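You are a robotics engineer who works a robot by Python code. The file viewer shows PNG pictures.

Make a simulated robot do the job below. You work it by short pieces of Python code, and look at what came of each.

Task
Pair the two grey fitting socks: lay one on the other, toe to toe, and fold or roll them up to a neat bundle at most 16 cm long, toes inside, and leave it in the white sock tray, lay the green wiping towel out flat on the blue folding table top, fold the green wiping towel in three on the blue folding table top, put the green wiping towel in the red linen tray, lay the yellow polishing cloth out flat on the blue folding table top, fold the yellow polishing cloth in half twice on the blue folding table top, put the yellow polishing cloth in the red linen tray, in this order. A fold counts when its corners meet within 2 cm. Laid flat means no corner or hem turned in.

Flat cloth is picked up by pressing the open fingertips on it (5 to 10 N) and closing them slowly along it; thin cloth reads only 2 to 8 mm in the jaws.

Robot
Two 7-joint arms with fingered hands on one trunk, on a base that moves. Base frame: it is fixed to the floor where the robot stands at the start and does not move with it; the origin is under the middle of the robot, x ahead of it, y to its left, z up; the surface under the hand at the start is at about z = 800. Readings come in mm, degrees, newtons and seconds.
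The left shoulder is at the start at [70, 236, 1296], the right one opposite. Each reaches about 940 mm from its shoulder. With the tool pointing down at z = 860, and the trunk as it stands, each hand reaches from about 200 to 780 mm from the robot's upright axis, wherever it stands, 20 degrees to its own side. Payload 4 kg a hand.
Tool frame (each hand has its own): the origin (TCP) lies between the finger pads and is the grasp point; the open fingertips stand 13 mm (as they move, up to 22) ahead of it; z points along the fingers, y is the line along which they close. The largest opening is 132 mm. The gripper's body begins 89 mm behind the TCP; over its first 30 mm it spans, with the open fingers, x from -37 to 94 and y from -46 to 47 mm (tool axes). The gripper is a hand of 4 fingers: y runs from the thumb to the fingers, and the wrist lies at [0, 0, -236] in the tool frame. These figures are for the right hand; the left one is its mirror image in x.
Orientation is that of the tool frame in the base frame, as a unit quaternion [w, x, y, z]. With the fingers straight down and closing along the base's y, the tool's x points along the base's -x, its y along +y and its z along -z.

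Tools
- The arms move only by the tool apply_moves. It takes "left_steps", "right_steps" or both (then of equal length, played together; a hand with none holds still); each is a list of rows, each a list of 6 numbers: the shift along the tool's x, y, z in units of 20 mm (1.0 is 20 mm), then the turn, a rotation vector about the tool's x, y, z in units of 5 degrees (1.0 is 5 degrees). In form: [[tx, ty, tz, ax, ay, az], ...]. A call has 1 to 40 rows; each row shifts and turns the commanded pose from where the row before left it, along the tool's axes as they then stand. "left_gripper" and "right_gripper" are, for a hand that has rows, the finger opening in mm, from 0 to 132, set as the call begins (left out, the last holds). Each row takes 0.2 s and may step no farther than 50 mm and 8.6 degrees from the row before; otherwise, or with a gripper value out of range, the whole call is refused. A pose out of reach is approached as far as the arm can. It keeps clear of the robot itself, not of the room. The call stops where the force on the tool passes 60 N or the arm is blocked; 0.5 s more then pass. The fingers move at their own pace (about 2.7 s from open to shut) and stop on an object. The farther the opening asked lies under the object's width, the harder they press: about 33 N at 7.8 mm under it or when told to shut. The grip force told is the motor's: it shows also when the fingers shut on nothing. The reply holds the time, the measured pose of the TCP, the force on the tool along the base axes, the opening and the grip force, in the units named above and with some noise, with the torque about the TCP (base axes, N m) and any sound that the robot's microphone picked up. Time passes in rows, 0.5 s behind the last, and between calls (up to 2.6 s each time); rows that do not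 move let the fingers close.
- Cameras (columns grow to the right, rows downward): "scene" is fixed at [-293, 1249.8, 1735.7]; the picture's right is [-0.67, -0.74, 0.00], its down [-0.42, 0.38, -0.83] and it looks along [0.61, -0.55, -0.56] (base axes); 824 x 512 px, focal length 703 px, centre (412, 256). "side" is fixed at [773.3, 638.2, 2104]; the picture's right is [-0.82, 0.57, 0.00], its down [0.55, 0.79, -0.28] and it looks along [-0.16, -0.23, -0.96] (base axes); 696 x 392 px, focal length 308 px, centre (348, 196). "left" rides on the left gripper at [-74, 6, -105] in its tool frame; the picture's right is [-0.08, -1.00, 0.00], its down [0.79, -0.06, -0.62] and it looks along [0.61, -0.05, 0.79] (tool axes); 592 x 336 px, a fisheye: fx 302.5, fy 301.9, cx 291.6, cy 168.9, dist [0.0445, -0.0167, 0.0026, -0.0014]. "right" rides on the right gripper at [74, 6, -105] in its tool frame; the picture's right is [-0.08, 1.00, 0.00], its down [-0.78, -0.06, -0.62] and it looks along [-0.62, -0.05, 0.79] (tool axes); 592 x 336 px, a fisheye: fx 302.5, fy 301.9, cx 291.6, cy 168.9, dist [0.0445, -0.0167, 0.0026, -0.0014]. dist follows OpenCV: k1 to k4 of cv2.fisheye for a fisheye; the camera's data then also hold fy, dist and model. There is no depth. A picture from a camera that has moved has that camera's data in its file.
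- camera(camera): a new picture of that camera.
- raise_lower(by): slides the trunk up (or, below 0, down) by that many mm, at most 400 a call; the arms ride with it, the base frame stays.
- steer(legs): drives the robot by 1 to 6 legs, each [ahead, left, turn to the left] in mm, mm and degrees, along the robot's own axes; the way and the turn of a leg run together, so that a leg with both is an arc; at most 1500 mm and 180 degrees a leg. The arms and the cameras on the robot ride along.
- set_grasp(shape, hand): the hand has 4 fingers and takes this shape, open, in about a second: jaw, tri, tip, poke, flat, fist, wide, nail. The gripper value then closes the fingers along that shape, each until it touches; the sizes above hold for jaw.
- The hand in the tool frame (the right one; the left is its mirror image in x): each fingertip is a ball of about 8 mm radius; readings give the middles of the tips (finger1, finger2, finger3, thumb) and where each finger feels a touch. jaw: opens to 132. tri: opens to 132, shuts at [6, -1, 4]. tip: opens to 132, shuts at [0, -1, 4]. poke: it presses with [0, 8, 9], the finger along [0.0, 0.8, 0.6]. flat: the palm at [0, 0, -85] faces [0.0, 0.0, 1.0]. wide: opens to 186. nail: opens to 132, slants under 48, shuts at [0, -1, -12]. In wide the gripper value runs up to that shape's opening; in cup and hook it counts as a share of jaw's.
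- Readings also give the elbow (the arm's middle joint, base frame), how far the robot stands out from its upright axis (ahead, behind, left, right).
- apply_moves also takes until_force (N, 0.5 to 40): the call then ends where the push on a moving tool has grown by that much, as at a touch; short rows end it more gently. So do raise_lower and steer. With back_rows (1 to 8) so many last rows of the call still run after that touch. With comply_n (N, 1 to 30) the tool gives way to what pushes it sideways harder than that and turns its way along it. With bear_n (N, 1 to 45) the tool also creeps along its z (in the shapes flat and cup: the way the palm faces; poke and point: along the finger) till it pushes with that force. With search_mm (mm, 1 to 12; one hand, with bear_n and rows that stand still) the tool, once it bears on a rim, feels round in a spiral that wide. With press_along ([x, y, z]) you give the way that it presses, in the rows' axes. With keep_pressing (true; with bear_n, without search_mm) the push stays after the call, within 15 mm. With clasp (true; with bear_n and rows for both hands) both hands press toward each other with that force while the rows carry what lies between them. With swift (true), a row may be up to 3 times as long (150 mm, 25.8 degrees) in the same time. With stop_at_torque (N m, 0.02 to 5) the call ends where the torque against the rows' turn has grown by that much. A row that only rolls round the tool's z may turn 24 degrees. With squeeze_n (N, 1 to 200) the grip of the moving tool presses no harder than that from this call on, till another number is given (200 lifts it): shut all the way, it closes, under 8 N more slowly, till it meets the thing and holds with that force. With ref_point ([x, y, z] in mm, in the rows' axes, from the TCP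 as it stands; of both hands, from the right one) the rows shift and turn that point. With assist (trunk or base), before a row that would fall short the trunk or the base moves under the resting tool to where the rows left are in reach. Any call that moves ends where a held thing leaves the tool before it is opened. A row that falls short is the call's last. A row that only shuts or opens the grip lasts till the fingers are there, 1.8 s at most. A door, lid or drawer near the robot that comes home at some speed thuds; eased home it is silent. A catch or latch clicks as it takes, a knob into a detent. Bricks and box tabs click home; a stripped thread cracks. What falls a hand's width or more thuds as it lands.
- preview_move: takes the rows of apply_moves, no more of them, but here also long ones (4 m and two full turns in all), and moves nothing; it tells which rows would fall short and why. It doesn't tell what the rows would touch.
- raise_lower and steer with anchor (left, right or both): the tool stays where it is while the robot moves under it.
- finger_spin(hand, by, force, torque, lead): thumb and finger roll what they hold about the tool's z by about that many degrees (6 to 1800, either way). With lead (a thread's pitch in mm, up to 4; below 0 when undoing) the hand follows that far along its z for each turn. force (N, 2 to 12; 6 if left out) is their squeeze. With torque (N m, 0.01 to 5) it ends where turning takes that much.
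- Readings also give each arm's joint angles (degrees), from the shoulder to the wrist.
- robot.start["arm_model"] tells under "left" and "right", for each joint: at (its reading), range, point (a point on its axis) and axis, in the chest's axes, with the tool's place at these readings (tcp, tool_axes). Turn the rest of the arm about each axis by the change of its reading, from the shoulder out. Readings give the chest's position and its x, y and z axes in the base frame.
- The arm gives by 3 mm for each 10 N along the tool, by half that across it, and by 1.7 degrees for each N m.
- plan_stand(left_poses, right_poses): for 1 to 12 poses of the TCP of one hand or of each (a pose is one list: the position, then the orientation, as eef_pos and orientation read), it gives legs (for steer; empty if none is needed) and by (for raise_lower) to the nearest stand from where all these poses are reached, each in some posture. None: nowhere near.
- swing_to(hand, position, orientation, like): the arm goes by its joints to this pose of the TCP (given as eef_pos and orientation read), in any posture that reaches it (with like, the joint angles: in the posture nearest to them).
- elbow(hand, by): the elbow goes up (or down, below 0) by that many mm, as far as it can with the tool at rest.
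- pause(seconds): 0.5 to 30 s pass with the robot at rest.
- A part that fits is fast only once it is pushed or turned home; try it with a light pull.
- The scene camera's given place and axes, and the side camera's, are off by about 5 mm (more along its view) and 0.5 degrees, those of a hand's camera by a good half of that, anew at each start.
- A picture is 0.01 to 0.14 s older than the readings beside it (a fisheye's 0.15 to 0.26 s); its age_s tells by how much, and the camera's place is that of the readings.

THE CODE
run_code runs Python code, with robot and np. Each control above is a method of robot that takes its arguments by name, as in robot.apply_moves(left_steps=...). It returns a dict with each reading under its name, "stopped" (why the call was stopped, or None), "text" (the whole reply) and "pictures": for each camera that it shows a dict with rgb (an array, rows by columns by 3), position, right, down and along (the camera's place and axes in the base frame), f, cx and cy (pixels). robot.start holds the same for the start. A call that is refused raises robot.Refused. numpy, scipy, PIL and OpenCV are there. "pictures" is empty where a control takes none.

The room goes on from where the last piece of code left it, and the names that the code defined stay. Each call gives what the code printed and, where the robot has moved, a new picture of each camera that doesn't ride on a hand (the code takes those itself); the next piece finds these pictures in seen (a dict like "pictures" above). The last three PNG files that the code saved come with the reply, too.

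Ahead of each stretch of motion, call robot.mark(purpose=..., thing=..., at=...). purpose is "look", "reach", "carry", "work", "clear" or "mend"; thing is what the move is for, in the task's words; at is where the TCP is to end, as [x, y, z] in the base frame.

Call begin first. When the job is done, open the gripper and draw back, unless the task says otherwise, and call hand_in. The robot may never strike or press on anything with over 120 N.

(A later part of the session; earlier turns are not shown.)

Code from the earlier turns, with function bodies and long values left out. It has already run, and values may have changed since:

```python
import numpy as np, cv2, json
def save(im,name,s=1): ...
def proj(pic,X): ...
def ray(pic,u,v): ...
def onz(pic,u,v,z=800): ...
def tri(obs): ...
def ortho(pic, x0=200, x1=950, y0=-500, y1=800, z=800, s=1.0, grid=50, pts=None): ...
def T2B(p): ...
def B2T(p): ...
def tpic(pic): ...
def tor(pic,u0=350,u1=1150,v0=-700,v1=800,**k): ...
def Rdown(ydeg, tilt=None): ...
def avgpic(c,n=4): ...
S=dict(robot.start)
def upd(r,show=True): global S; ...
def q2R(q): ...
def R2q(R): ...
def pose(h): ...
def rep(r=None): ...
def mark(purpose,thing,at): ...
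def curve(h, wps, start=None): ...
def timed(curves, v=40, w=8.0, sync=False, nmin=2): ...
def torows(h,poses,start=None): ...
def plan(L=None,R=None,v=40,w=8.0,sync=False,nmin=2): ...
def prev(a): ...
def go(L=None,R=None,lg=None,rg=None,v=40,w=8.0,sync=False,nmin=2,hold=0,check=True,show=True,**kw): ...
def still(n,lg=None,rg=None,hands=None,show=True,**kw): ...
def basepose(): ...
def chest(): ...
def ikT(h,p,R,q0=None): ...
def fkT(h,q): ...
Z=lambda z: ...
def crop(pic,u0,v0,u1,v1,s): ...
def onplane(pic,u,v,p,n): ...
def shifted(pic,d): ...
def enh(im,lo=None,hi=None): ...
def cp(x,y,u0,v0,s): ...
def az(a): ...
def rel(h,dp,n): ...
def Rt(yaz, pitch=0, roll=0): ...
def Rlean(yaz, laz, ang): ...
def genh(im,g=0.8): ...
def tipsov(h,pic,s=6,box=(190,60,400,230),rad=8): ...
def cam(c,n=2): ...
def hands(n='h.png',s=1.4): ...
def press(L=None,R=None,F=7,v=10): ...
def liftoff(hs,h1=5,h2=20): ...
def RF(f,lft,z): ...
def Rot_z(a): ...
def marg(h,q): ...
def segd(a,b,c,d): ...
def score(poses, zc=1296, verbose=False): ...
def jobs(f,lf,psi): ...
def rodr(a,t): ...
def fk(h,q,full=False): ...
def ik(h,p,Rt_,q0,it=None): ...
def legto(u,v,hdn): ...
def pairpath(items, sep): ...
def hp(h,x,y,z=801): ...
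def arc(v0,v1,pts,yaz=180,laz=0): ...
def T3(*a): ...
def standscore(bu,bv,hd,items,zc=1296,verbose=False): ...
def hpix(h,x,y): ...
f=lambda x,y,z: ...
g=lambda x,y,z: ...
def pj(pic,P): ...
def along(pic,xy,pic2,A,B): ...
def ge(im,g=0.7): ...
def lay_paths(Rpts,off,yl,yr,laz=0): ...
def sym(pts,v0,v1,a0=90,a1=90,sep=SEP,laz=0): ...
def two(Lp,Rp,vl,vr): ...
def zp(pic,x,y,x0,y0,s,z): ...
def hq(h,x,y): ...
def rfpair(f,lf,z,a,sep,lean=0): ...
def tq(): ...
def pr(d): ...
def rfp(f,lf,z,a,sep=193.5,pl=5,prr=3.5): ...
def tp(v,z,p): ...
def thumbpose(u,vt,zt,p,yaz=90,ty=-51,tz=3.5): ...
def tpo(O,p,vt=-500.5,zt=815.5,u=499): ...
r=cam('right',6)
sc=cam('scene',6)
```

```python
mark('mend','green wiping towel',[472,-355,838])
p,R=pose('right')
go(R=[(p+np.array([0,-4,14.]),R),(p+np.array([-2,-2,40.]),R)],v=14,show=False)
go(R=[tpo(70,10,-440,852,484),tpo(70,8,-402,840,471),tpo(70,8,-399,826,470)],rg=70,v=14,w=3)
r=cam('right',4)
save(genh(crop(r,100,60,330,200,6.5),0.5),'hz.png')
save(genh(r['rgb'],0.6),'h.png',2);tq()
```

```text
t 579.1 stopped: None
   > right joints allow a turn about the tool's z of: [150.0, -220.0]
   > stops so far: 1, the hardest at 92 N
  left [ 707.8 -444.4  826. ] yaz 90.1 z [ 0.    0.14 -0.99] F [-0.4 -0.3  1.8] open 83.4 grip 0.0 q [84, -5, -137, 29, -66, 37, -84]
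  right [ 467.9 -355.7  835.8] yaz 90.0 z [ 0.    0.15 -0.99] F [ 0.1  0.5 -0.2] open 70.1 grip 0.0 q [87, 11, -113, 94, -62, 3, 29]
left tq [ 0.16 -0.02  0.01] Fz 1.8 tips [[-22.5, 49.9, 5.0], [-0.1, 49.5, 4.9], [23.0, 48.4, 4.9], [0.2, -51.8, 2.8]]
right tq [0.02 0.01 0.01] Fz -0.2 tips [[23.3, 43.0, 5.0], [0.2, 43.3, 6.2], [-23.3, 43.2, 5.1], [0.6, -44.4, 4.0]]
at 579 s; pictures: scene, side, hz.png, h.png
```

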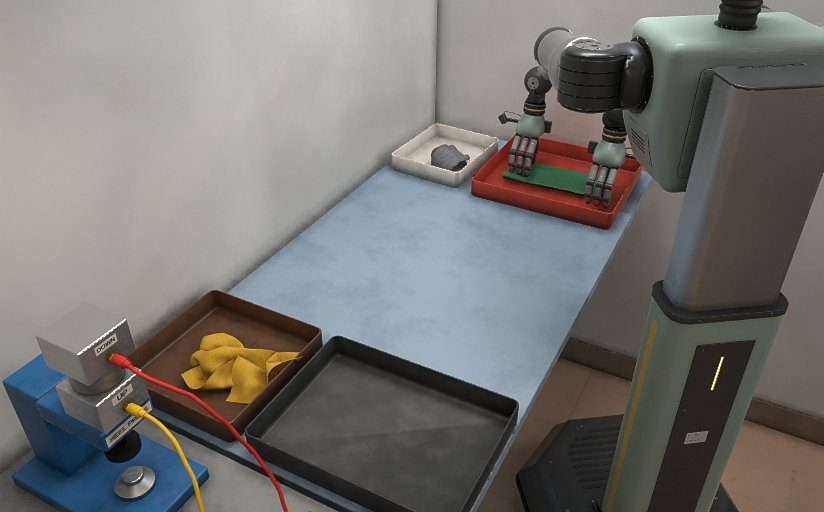

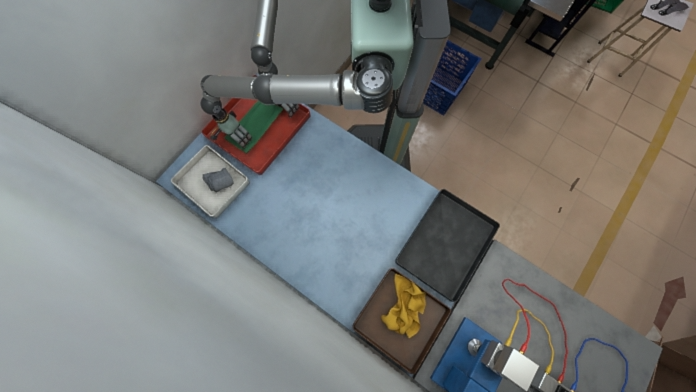

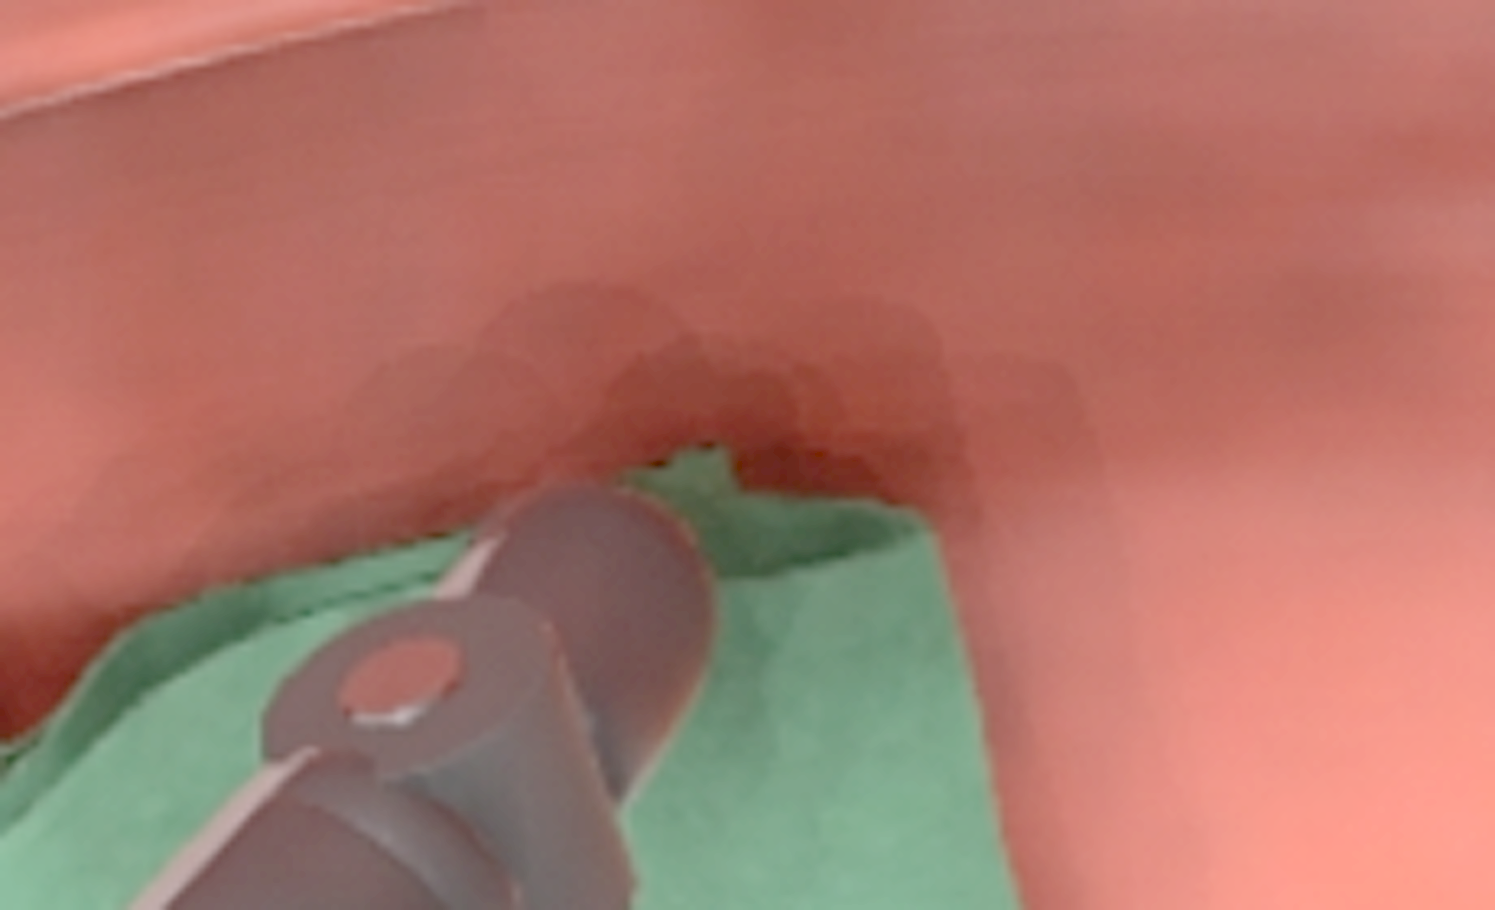

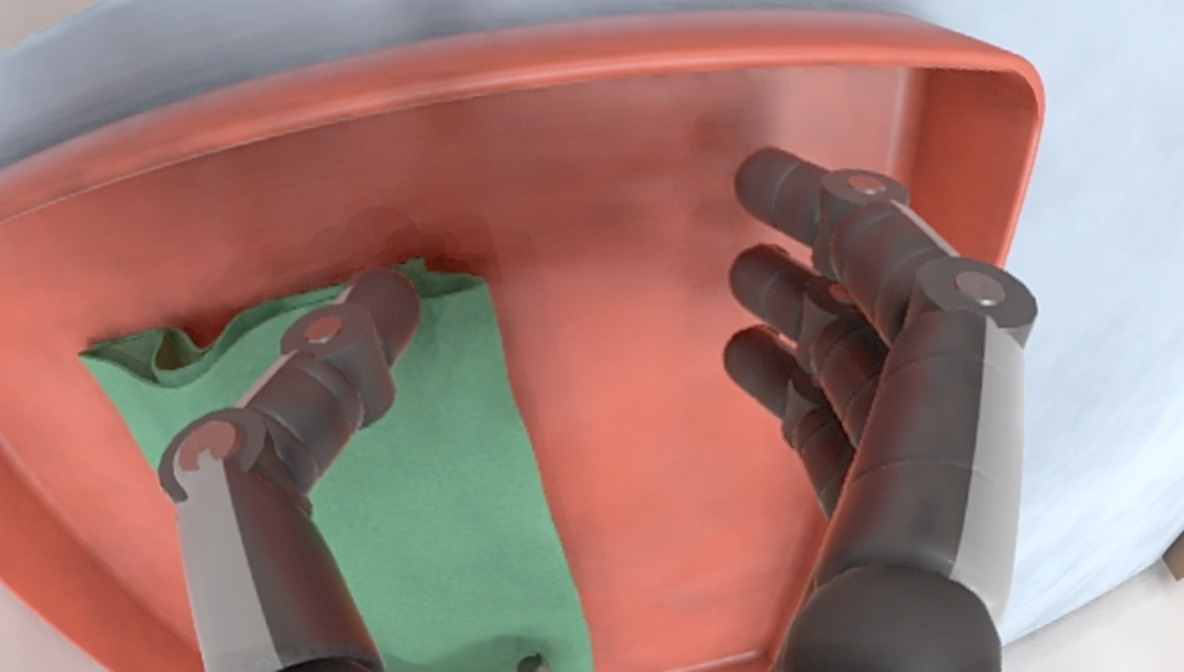

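```python
p,R=pose('right');tb=p+R@np.array([0.3,-44.4,3.8]);print('thumb',tb.round(1),(pj(r,tb)-[100,60]+.5)*6.5)
for z in (805,808,811):
  print(z,[(nm,zp(r,x,y,100,60,6.5,z)[:2].tolist()) for nm,x,y in [('corner',724,446),('e1',625,472),('e2',450,540),('bottom edge',800,495),('crease',932,522)]])
print('top edge',zp(r,730,578,100,60,6.5,814),zp(r,400,590,100,60,6.5,810))
```

```text
thumb [ 467.6 -399.   825.5] [599.3 583.7]
805 [('corner', [469.4, -391.9]), ('e1', [470.3, -400.3]), ('e2', [473.7, -416.3]), ('bottom edge', [475.0, -386.9]), ('crease', [479.4, -376.8])]
808 [('corner', [467.8, -391.3]), ('e1', [468.7, -399.5]), ('e2', [472.0, -415.1]), ('bottom edge', [473.3, -386.4]), ('crease', [477.6, -376.5])]
811 [('corner', [466.2, -390.7]), ('e1', [467.0, -398.7]), ('e2', [470.3, -414.0]), ('bottom edge', [471.5, -385.9]), ('crease', [475.8, -376.3])]
top edge [ 476.1 -392.3  814. ] [ 474.6 -419.9  810. ]
at 579 s; pictures: none, as the robot has not moved
```

```python
mark('mend','green wiping towel',[468,-336,823])
go(R=[tpo(70,8,-396.5,818,469)],v=5,show=False)
press(R=tpo(70,8,-396.5,814,469),F=2.5)
r=cam('right',1);im0=genh(crop(r,20,90,330,220,4.8),0.5)
upd(robot.apply_moves(right_steps=rel('right',np.array([-1.5,10.,0]),4),bear_n=2.5))
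r=cam('right',2)
save(np.vstack([im0,genh(crop(r,20,90,330,220,4.8),0.5)]),'hz.png')
```

```text
t 581.8 stopped: None
   > left_mean force: [0.03, -0.66, 3.46]
   > right_mean force: [0.7, 0.41, 2.25]
   > right joints allow a turn about the tool's z of: [150.0, -220.0]
   > stops so far: 1, the hardest at 92 N
  left [ 707.6 -444.9  826.2] yaz 90.1 z [ 0.    0.14 -0.99] F [0.4 0.1 3.1] open 83.5 grip 0.0 q [84, -5, -138, 28, -66, 37, -84]
  right [ 468.9 -353.2  825.4] yaz 90.0 z [ 0.01  0.13 -0.99] F [ 0.4 -1.3  2.1] open 69.0 grip 0.0 q [86, 10, -114, 93, -61, 1, 29]
right torque in tool axes [ 0.13 -0.   -0.01]
t 583.1 stopped: None
   > right joints allow a turn about the tool's z of: [150.0, -220.0]
   > stops so far: 1, the hardest at 92 N
  left [ 707.7 -444.8  826.2] yaz 90.1 z [ 0.    0.14 -0.99] F [-0.3 -0.3  3.2] open 83.5 grip 0.0 q [84, -5, -138, 28, -66, 37, -84]
  right [ 467.6 -342.   827.1] yaz 90.0 z [ 0.01  0.13 -0.99] F [-0.2 -0.   1.7] open 70.3 grip 0.1 q [86, 10, -114, 95, -62, 0, 30]
at 583 s; pictures: scene, side, hz.png
```

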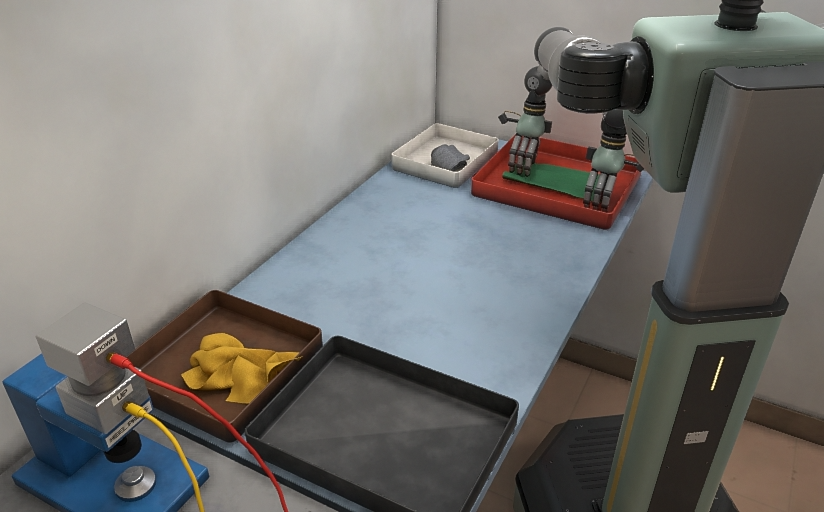

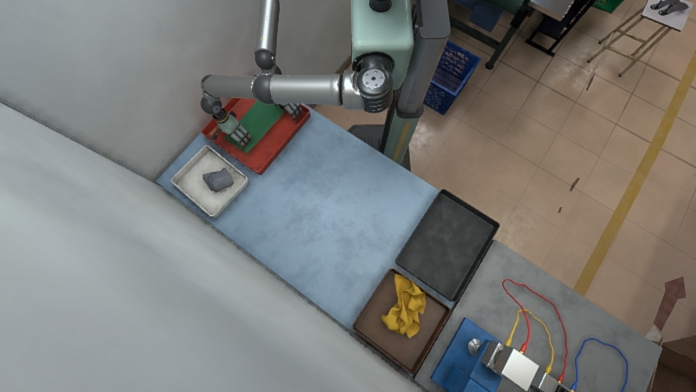

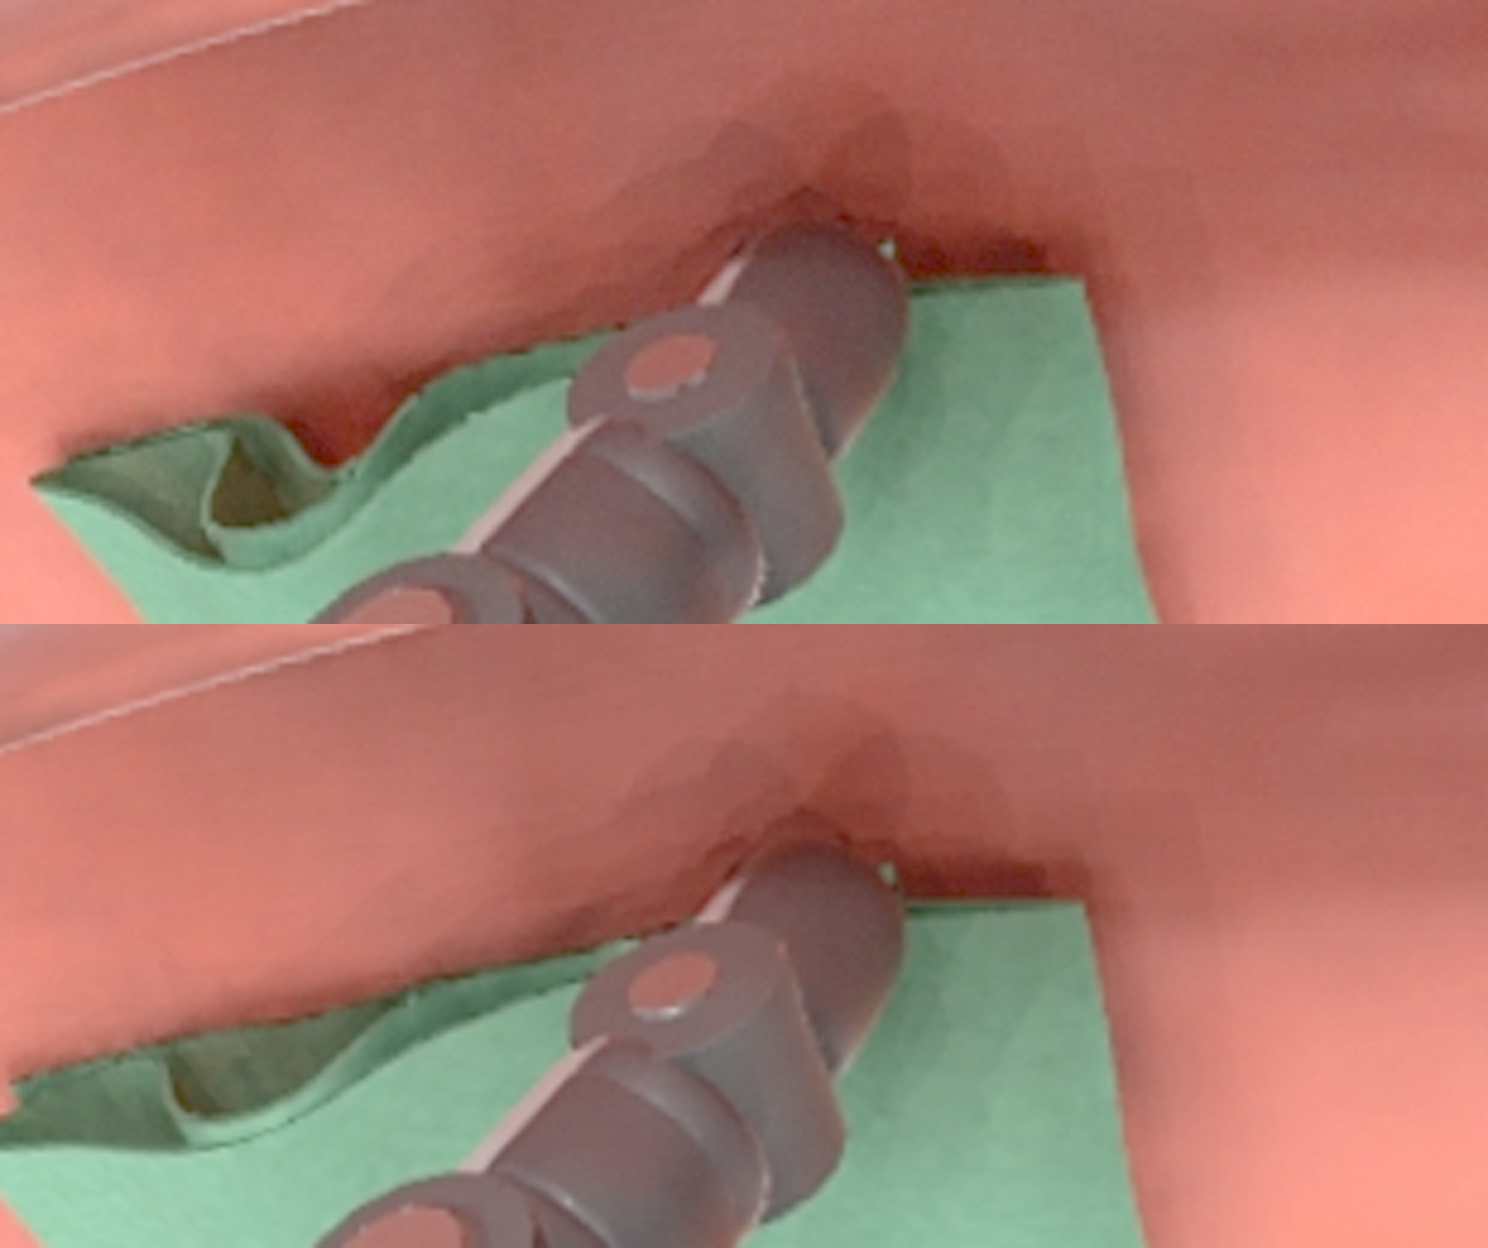

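```python
p,R=pose('right')
upd(robot.apply_moves(right_steps=rel('right',np.array([-1.5,0,4.]),1)+rel('right',np.array([-1.8,0.5,0.]),1)+rel('right',np.array([0,0,-4.5]),2)),False)
still(3,hands=['right'],bear_n=2.5);tq()
r=cam('right',1);im0=genh(crop(r,0,90,310,220,4.8),0.5)
upd(robot.apply_moves(right_steps=rel('right',np.array([-0.5,9.,0]),4),bear_n=2.5))
r=cam('right',2)
save(np.vstack([im0,genh(crop(r,0,90,310,220,4.8),0.5)]),'hz.png')
```

```text
t 585.3 stopped: None
   > left_mean force: [-0.01, 0.17, 3.73]
   > right_mean force: [0.41, -0.09, 1.35]
   > right_touch: [-, -, -, [2.9, -49.5, 13.0]]
   > right joints allow a turn about the tool's z of: [150.0, -220.0]
   > stops so far: 1, the hardest at 92 N
  left [ 707.6 -444.5  826.3] yaz 90.1 z [ 0.    0.14 -0.99] F [-1.2  0.5  3.2] open 83.5 grip 0.1 q [84, -5, -138, 28, -66, 37, -84]
  right [ 464.2 -340.9  823.9] yaz 90.1 z [ 0.01  0.13 -0.99] F [-0.5 -0.8  5.5] open 69.1 grip 0.0 q [86, 10, -114, 95, -62, 0, 30]
left tq [ 0.17 -0.   -0.  ] Fz 3.2 tips [[-22.5, 49.9, 5.0], [-0.1, 49.5, 4.9], [23.0, 48.4, 4.9], [0.1, -51.8, 4.2]]
right tq [0.16 0.01 0.04] Fz 5.5 tips [[23.3, 43.0, 5.0], [0.2, 43.3, 6.2], [-23.3, 43.2, 5.1], [-0.8, -44.4, 3.7]]
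t 586.6 stopped: None
   > right_touch: [-, -, -, [2.5, -51.0, 13.4]]
   > right joints allow a turn about the tool's z of: [150.0, -220.0]
   > stops so far: 1, the hardest at 92 N
  left [ 707.6 -444.5  826.2] yaz 90.1 z [ 0.    0.14 -0.99] F [0.  0.3 3. ] open 83.5 grip 0.0 q [84, -5, -138, 28, -66, 37, -84]
  right [ 462.9 -332.1  824.4] yaz 90.0 z [ 0.    0.14 -0.99] F [-0.5 -0.2  1.1] open 70.3 grip 0.1 q [85, 10, -114, 96, -62, -1, 32]
at 587 s; pictures: scene, side, hz.png
```

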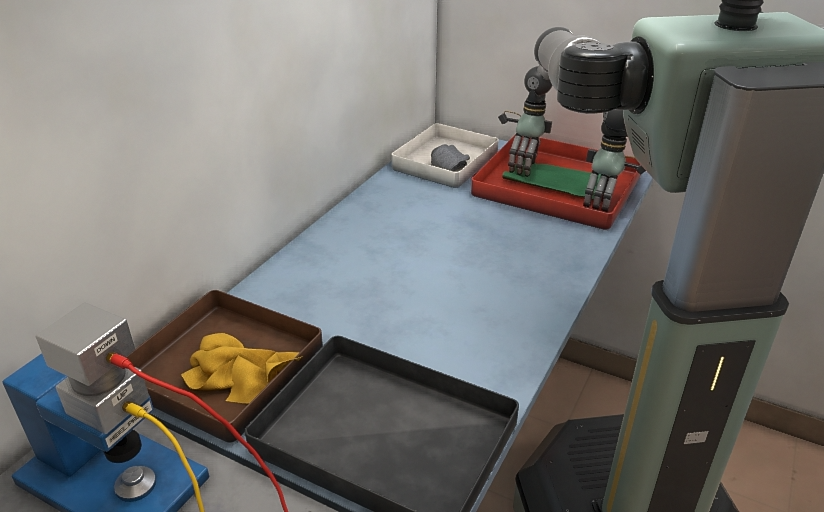

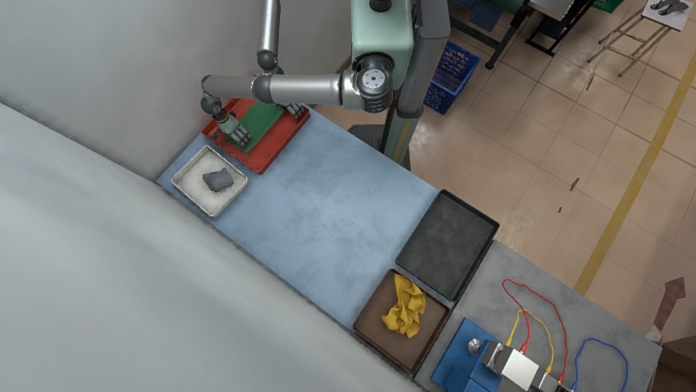

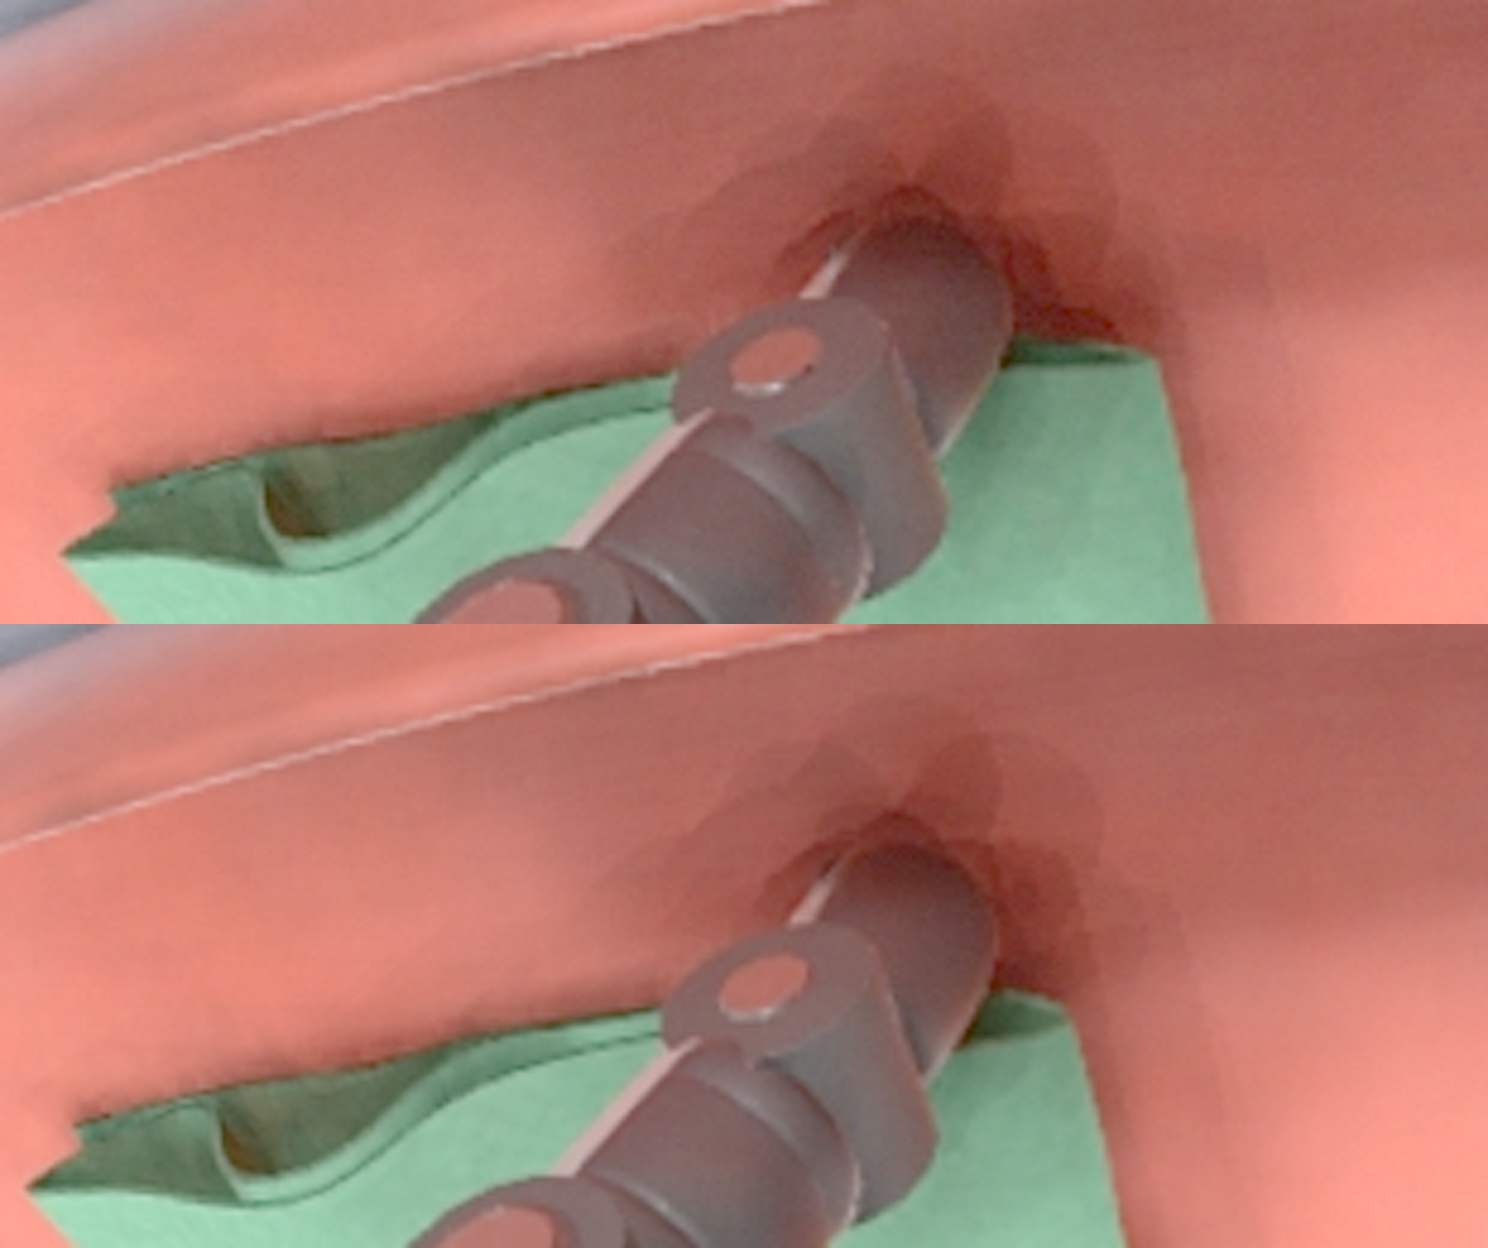

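```python
p,R=pose('right')
go(R=[(p+np.array([0,-3,14.]),R)],v=8)
r=cam('right',5)
save(genh(crop(r,0,70,310,220,4.8),0.5),'hz.png')
```

```text
t 587.6 stopped: None
   > right joints allow a turn about the tool's z of: [150.0, -220.0]
   > stops so far: 1, the hardest at 92 N
  left [ 708.6 -445.1  828. ] yaz 90.1 z [ 0.    0.14 -0.99] F [-0.4 -0.8  3.4] open 84.0 grip 0.1 q [84, -5, -138, 29, -66, 37, -84]
  right [ 463.8 -334.6  836.9] yaz 90.1 z [ 0.01  0.14 -0.99] F [ 0.6  0.5 -0.3] open 69.8 grip 0.1 q [86, 10, -112, 97, -63, 0, 32]
at 588 s; pictures: scene, side, hz.png
```

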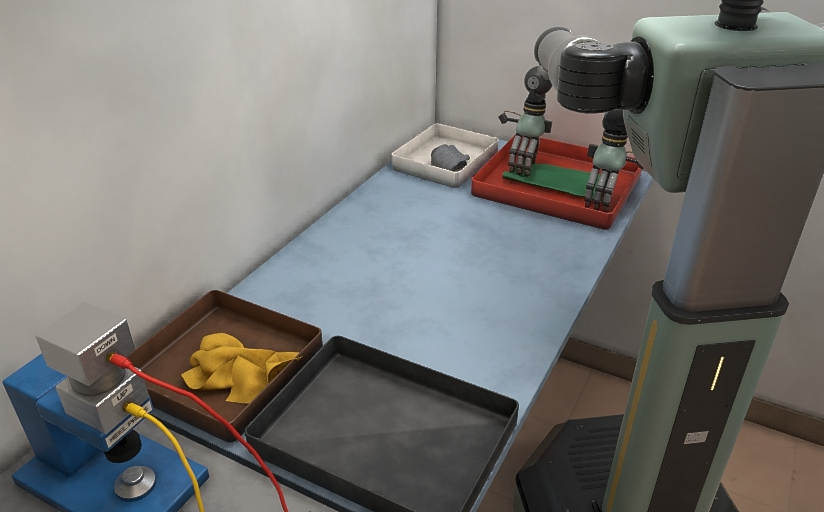

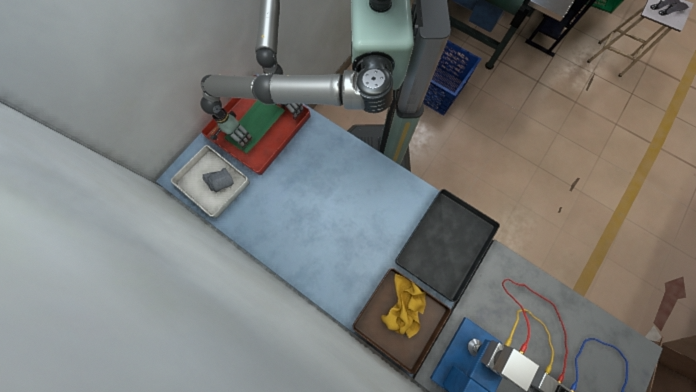

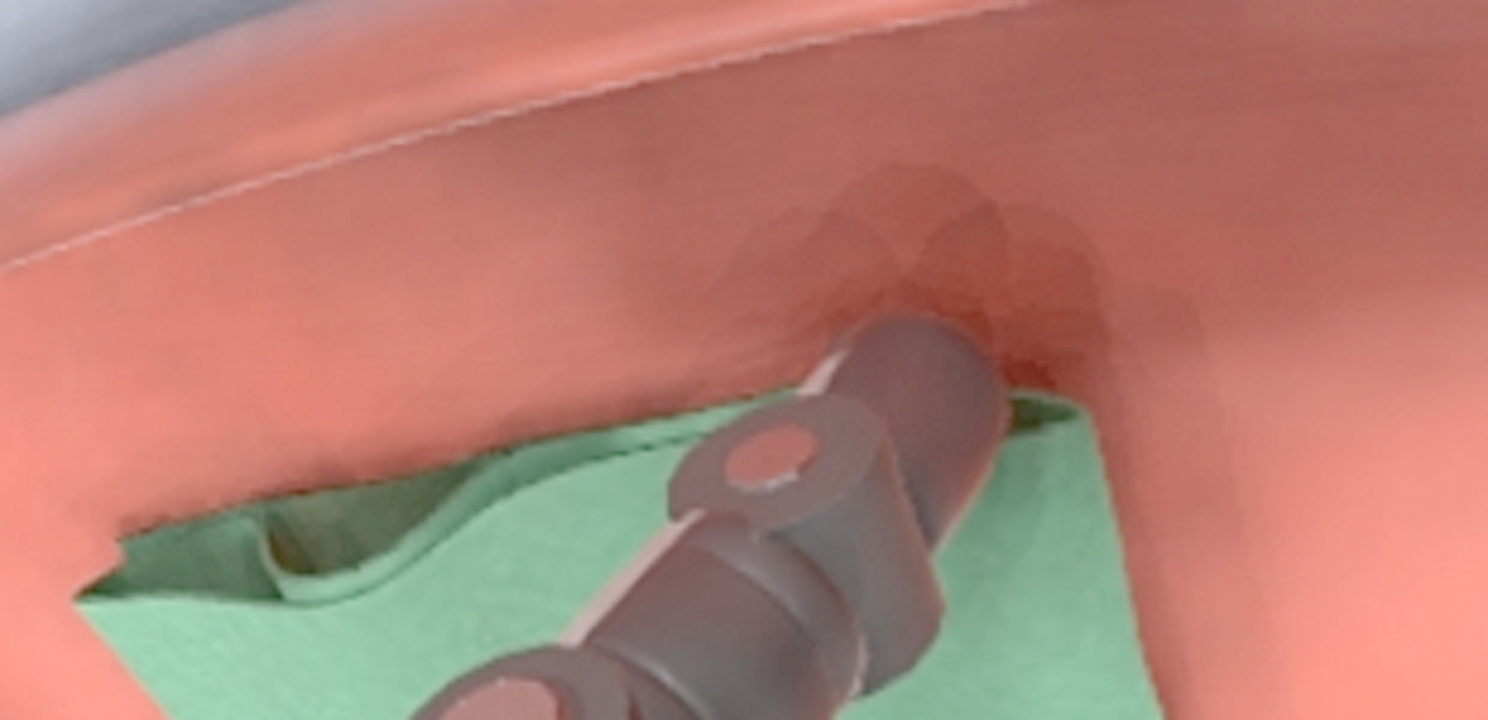

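```python
for nm,x,y,z in [('hem',118,543,805),('crest',75,600,813),('crease',1088,408,811),('hump foot',255,515,807),('hump top',320,578,824),('foot',500,455,807),('edge',800,390,807),('bottom edge',1020,392,805)]: print(nm,zp(r,x,y,0,70,4.8,z))
p,R=pose('right');print((p+R@np.array([0.3,-44.4,3.8])).round(1))
sd=cam('side',6);sc=cam('scene',6)
save(genh(crop(sd,245,85,315,140,16),0.7),'sd.png')
save(genh(crop(sc,560,160,630,215,16),0.7),'sc.png')
```

```text
hem [ 478.9 -510.1  805. ]
crest [ 481.5 -516.1  813. ]
crease [ 480.1 -365.7  811. ]
hump foot [ 477.6 -480.   807. ]
hump top [ 477. -459.  824.]
foot [ 475.8 -438.7  807. ]
edge [ 474.3 -398.2  807. ]
bottom edge [ 480.5 -374.   805. ]
[ 463.6 -378.1  827.1]
at 588 s; pictures: sd.png, sc.png
```

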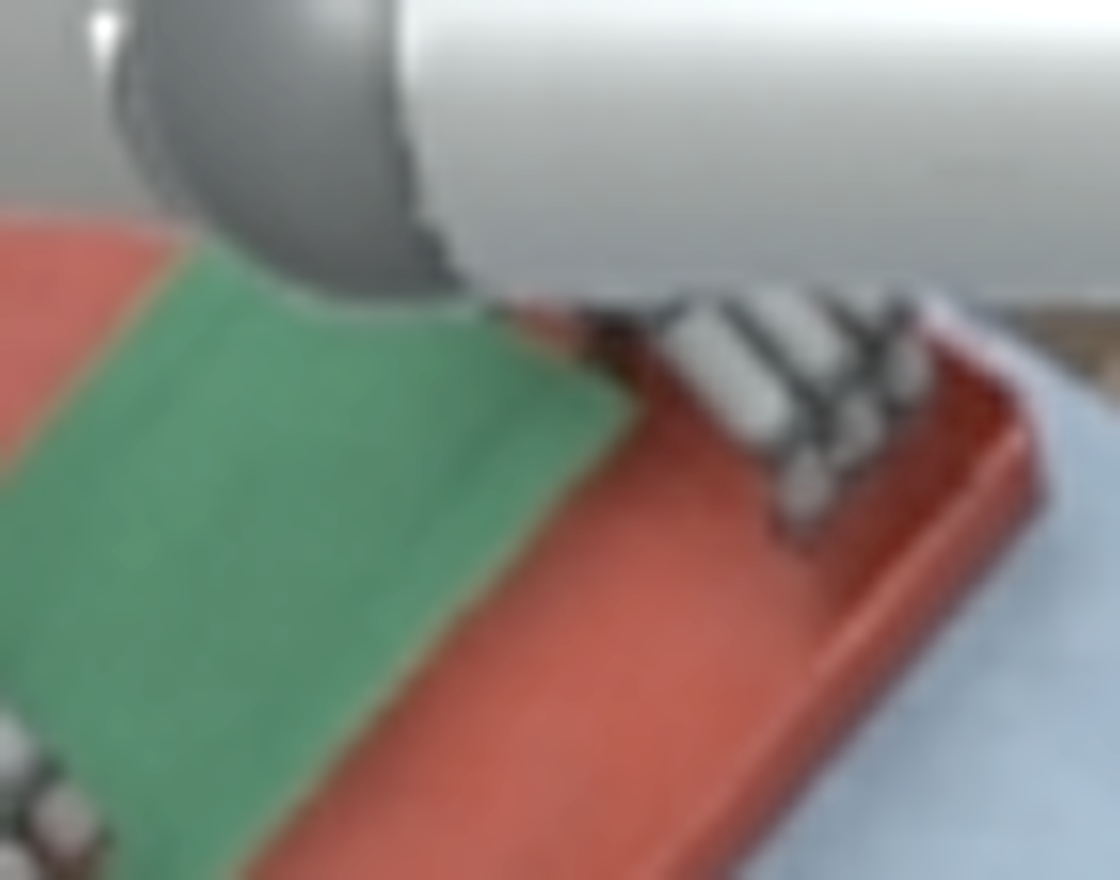

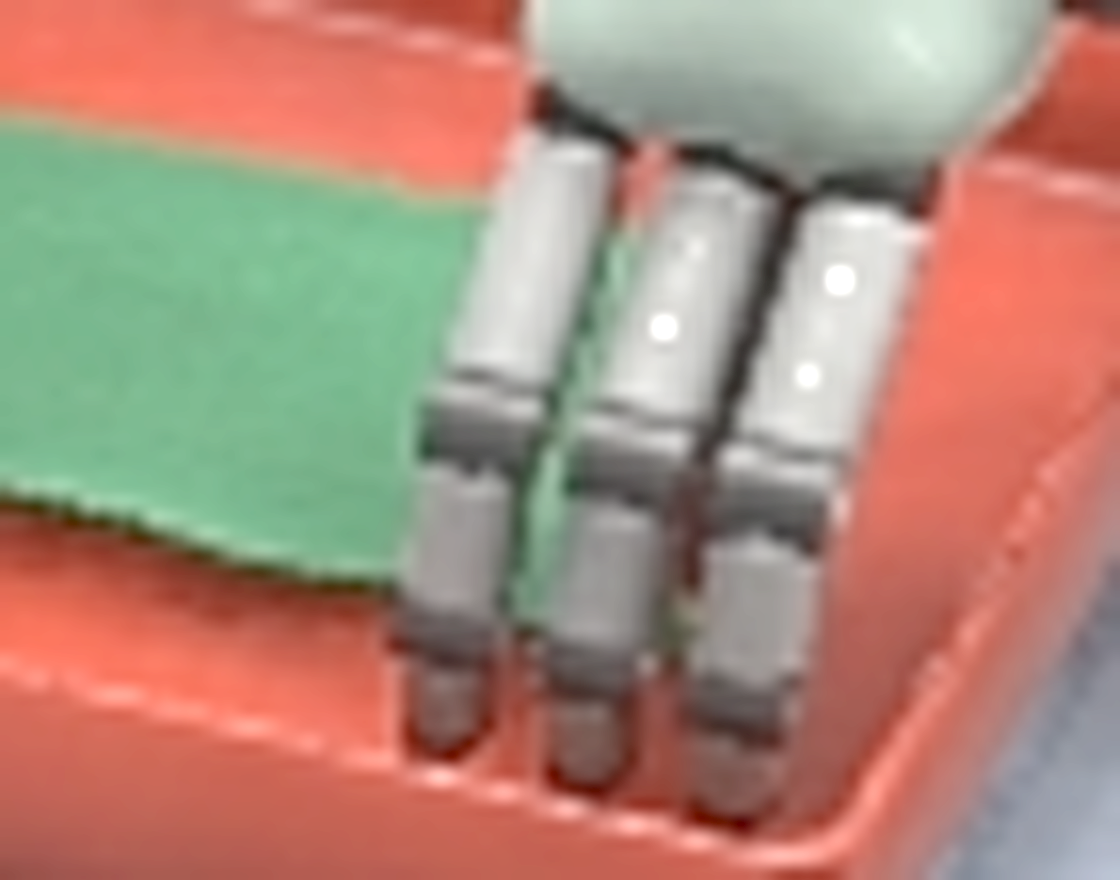

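```python
def fpo(O,p,vf,zf,u,yaz=90):
    R=Rt(yaz,p);return (np.array([u,vf,zf])-R@np.array([0,O/2+8,5.2]),R)
mark('mend','green wiping towel',[507,-480,826])
p,R=pose('right')
go(R=[(p+np.array([2,-8,22.]),R),fpo(40,-2,-420,862,492),fpo(40,-9,-464,848,506),fpo(40,-9,-464,838,507)],rg=40,v=18,w=4,show=False)
go(R=[fpo(40,-9,-461,830,507),fpo(40,-9,-452,819,507)],v=4,show=False)
still(3,hands=['right'],bear_n=2.5)
r=cam('right',3)
save(genh(r['rgb'],0.6),'h.png',2.4);tq()
```

```text
t 593.5 stopped: None
   > left_mean force: [-0.01, 0.55, 3.97]
   > right_mean force: [-0.26, -0.03, 0.07]
   > right joints allow a turn about the tool's z of: [160.0, -210.0]
   > stops so far: 1, the hardest at 92 N
  left [ 708.7 -445.1  827.7] yaz 90.1 z [ 0.    0.14 -0.99] F [-0.   0.5  4.2] open 84.0 grip 0.1 q [84, -5, -137, 29, -66, 37, -84]
  right [ 505.9 -479.1  827.8] yaz 90.1 z [-0.   -0.15 -0.99] F [0.7 0.9 0. ] open 40.5 grip 0.1 q [89, 4, -120, 77, -64, -3, 21]
left tq [ 0.21 -0.01  0.01] Fz 4.2 tips [[-22.5, 49.9, 5.0], [-0.1, 49.5, 4.9], [23.0, 48.4, 4.9], [0.5, -51.9, 4.3]]
right tq [-0.02 -0.06  0.02] Fz 0.0 tips [[22.6, 28.4, 4.7], [0.0, 28.0, 5.0], [-23.1, 28.7, 4.9], [0.6, -30.0, 4.2]]
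at 594 s; pictures: scene, side, h.png
```

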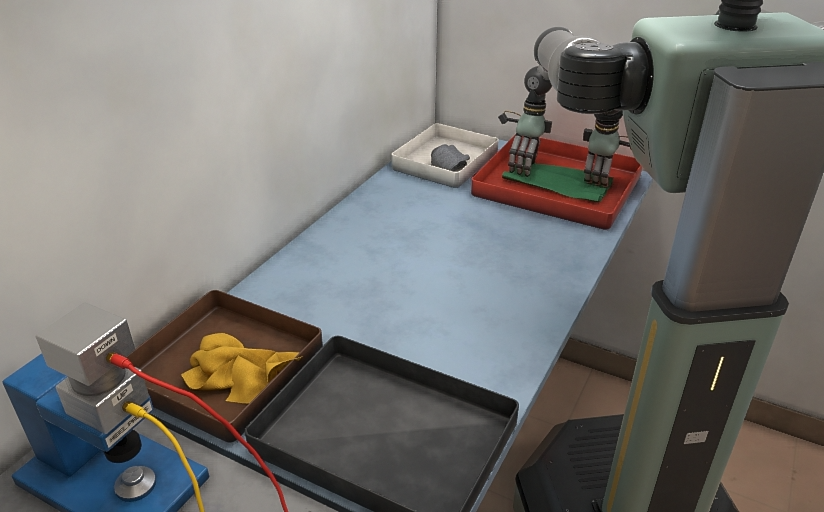

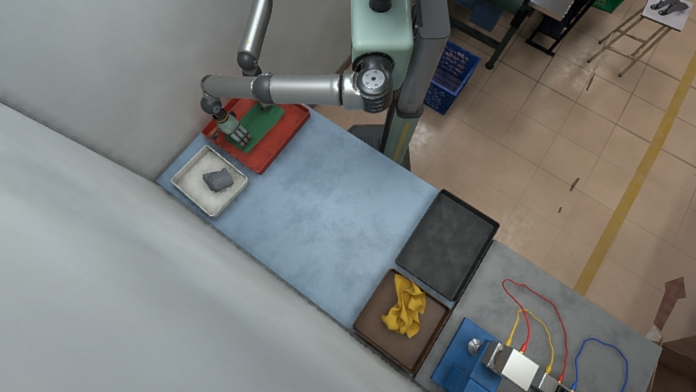

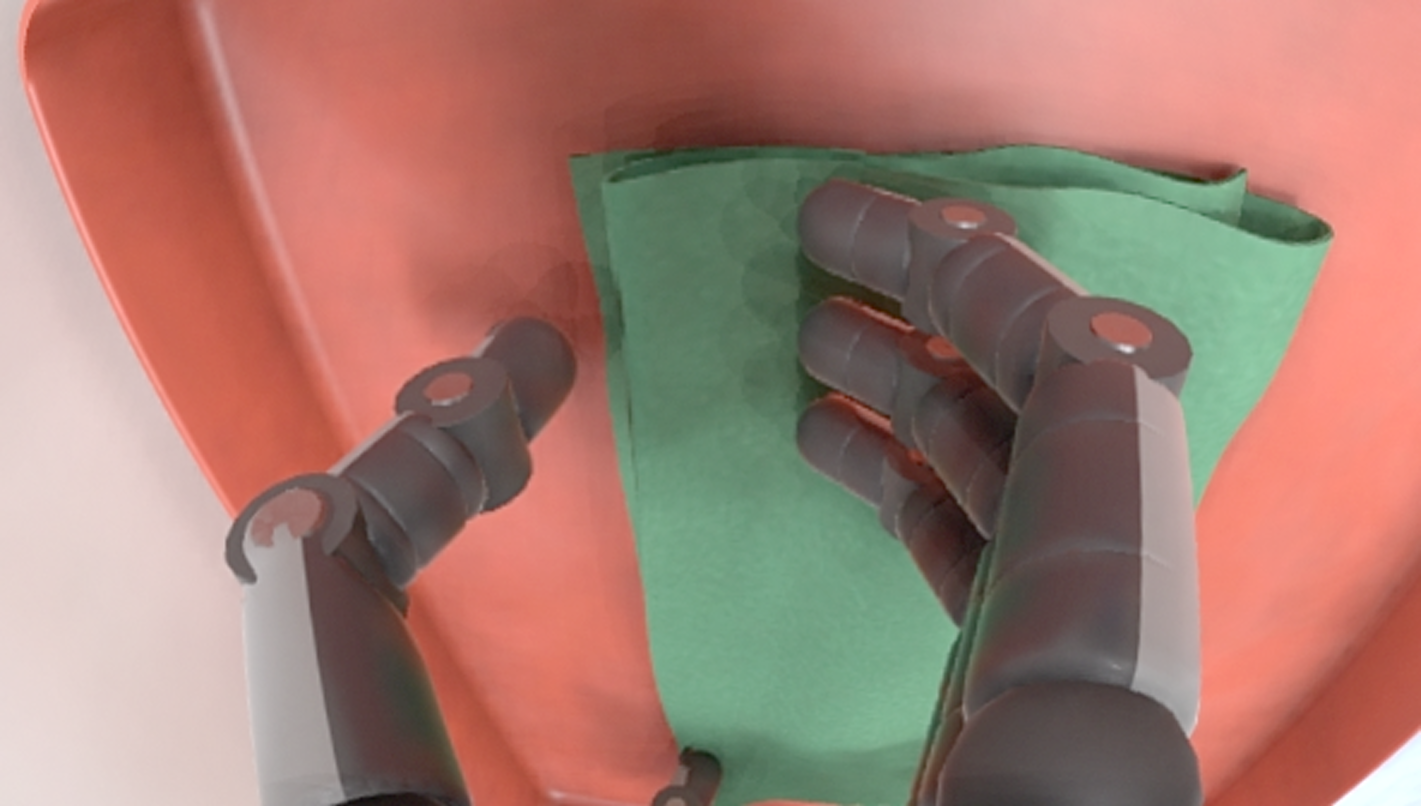

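```python
for nm,x,y,z in [('hem',569,156,805),('crest',603,180,809),('crease',1333,235,814),('inner',1246,168,805),('inner arch',1225,182,812),('inner arch',1150,168,815),('low',1040,145,806)]: print(nm,zp(r,x,y,0,0,2.4,z))
save(genh(crop(r,400,45,570,115,9),0.5),'hz.png')
sc=cam('scene',6)
save(genh(crop(sc,560,160,630,215,16),0.7),'sc.png')
```

```text
hem [ 476.  -504.6  805. ]
crest [ 479.7 -497.3  809. ]
crease [ 481.4 -357.5  814. ]
inner [ 473.7 -376.1  805. ]
inner arch [ 474.7 -384.3  812. ]
inner arch [ 472.8 -401.4  815. ]
low [ 473.3 -419.   806. ]
at 594 s; pictures: hz.png, sc.png
```

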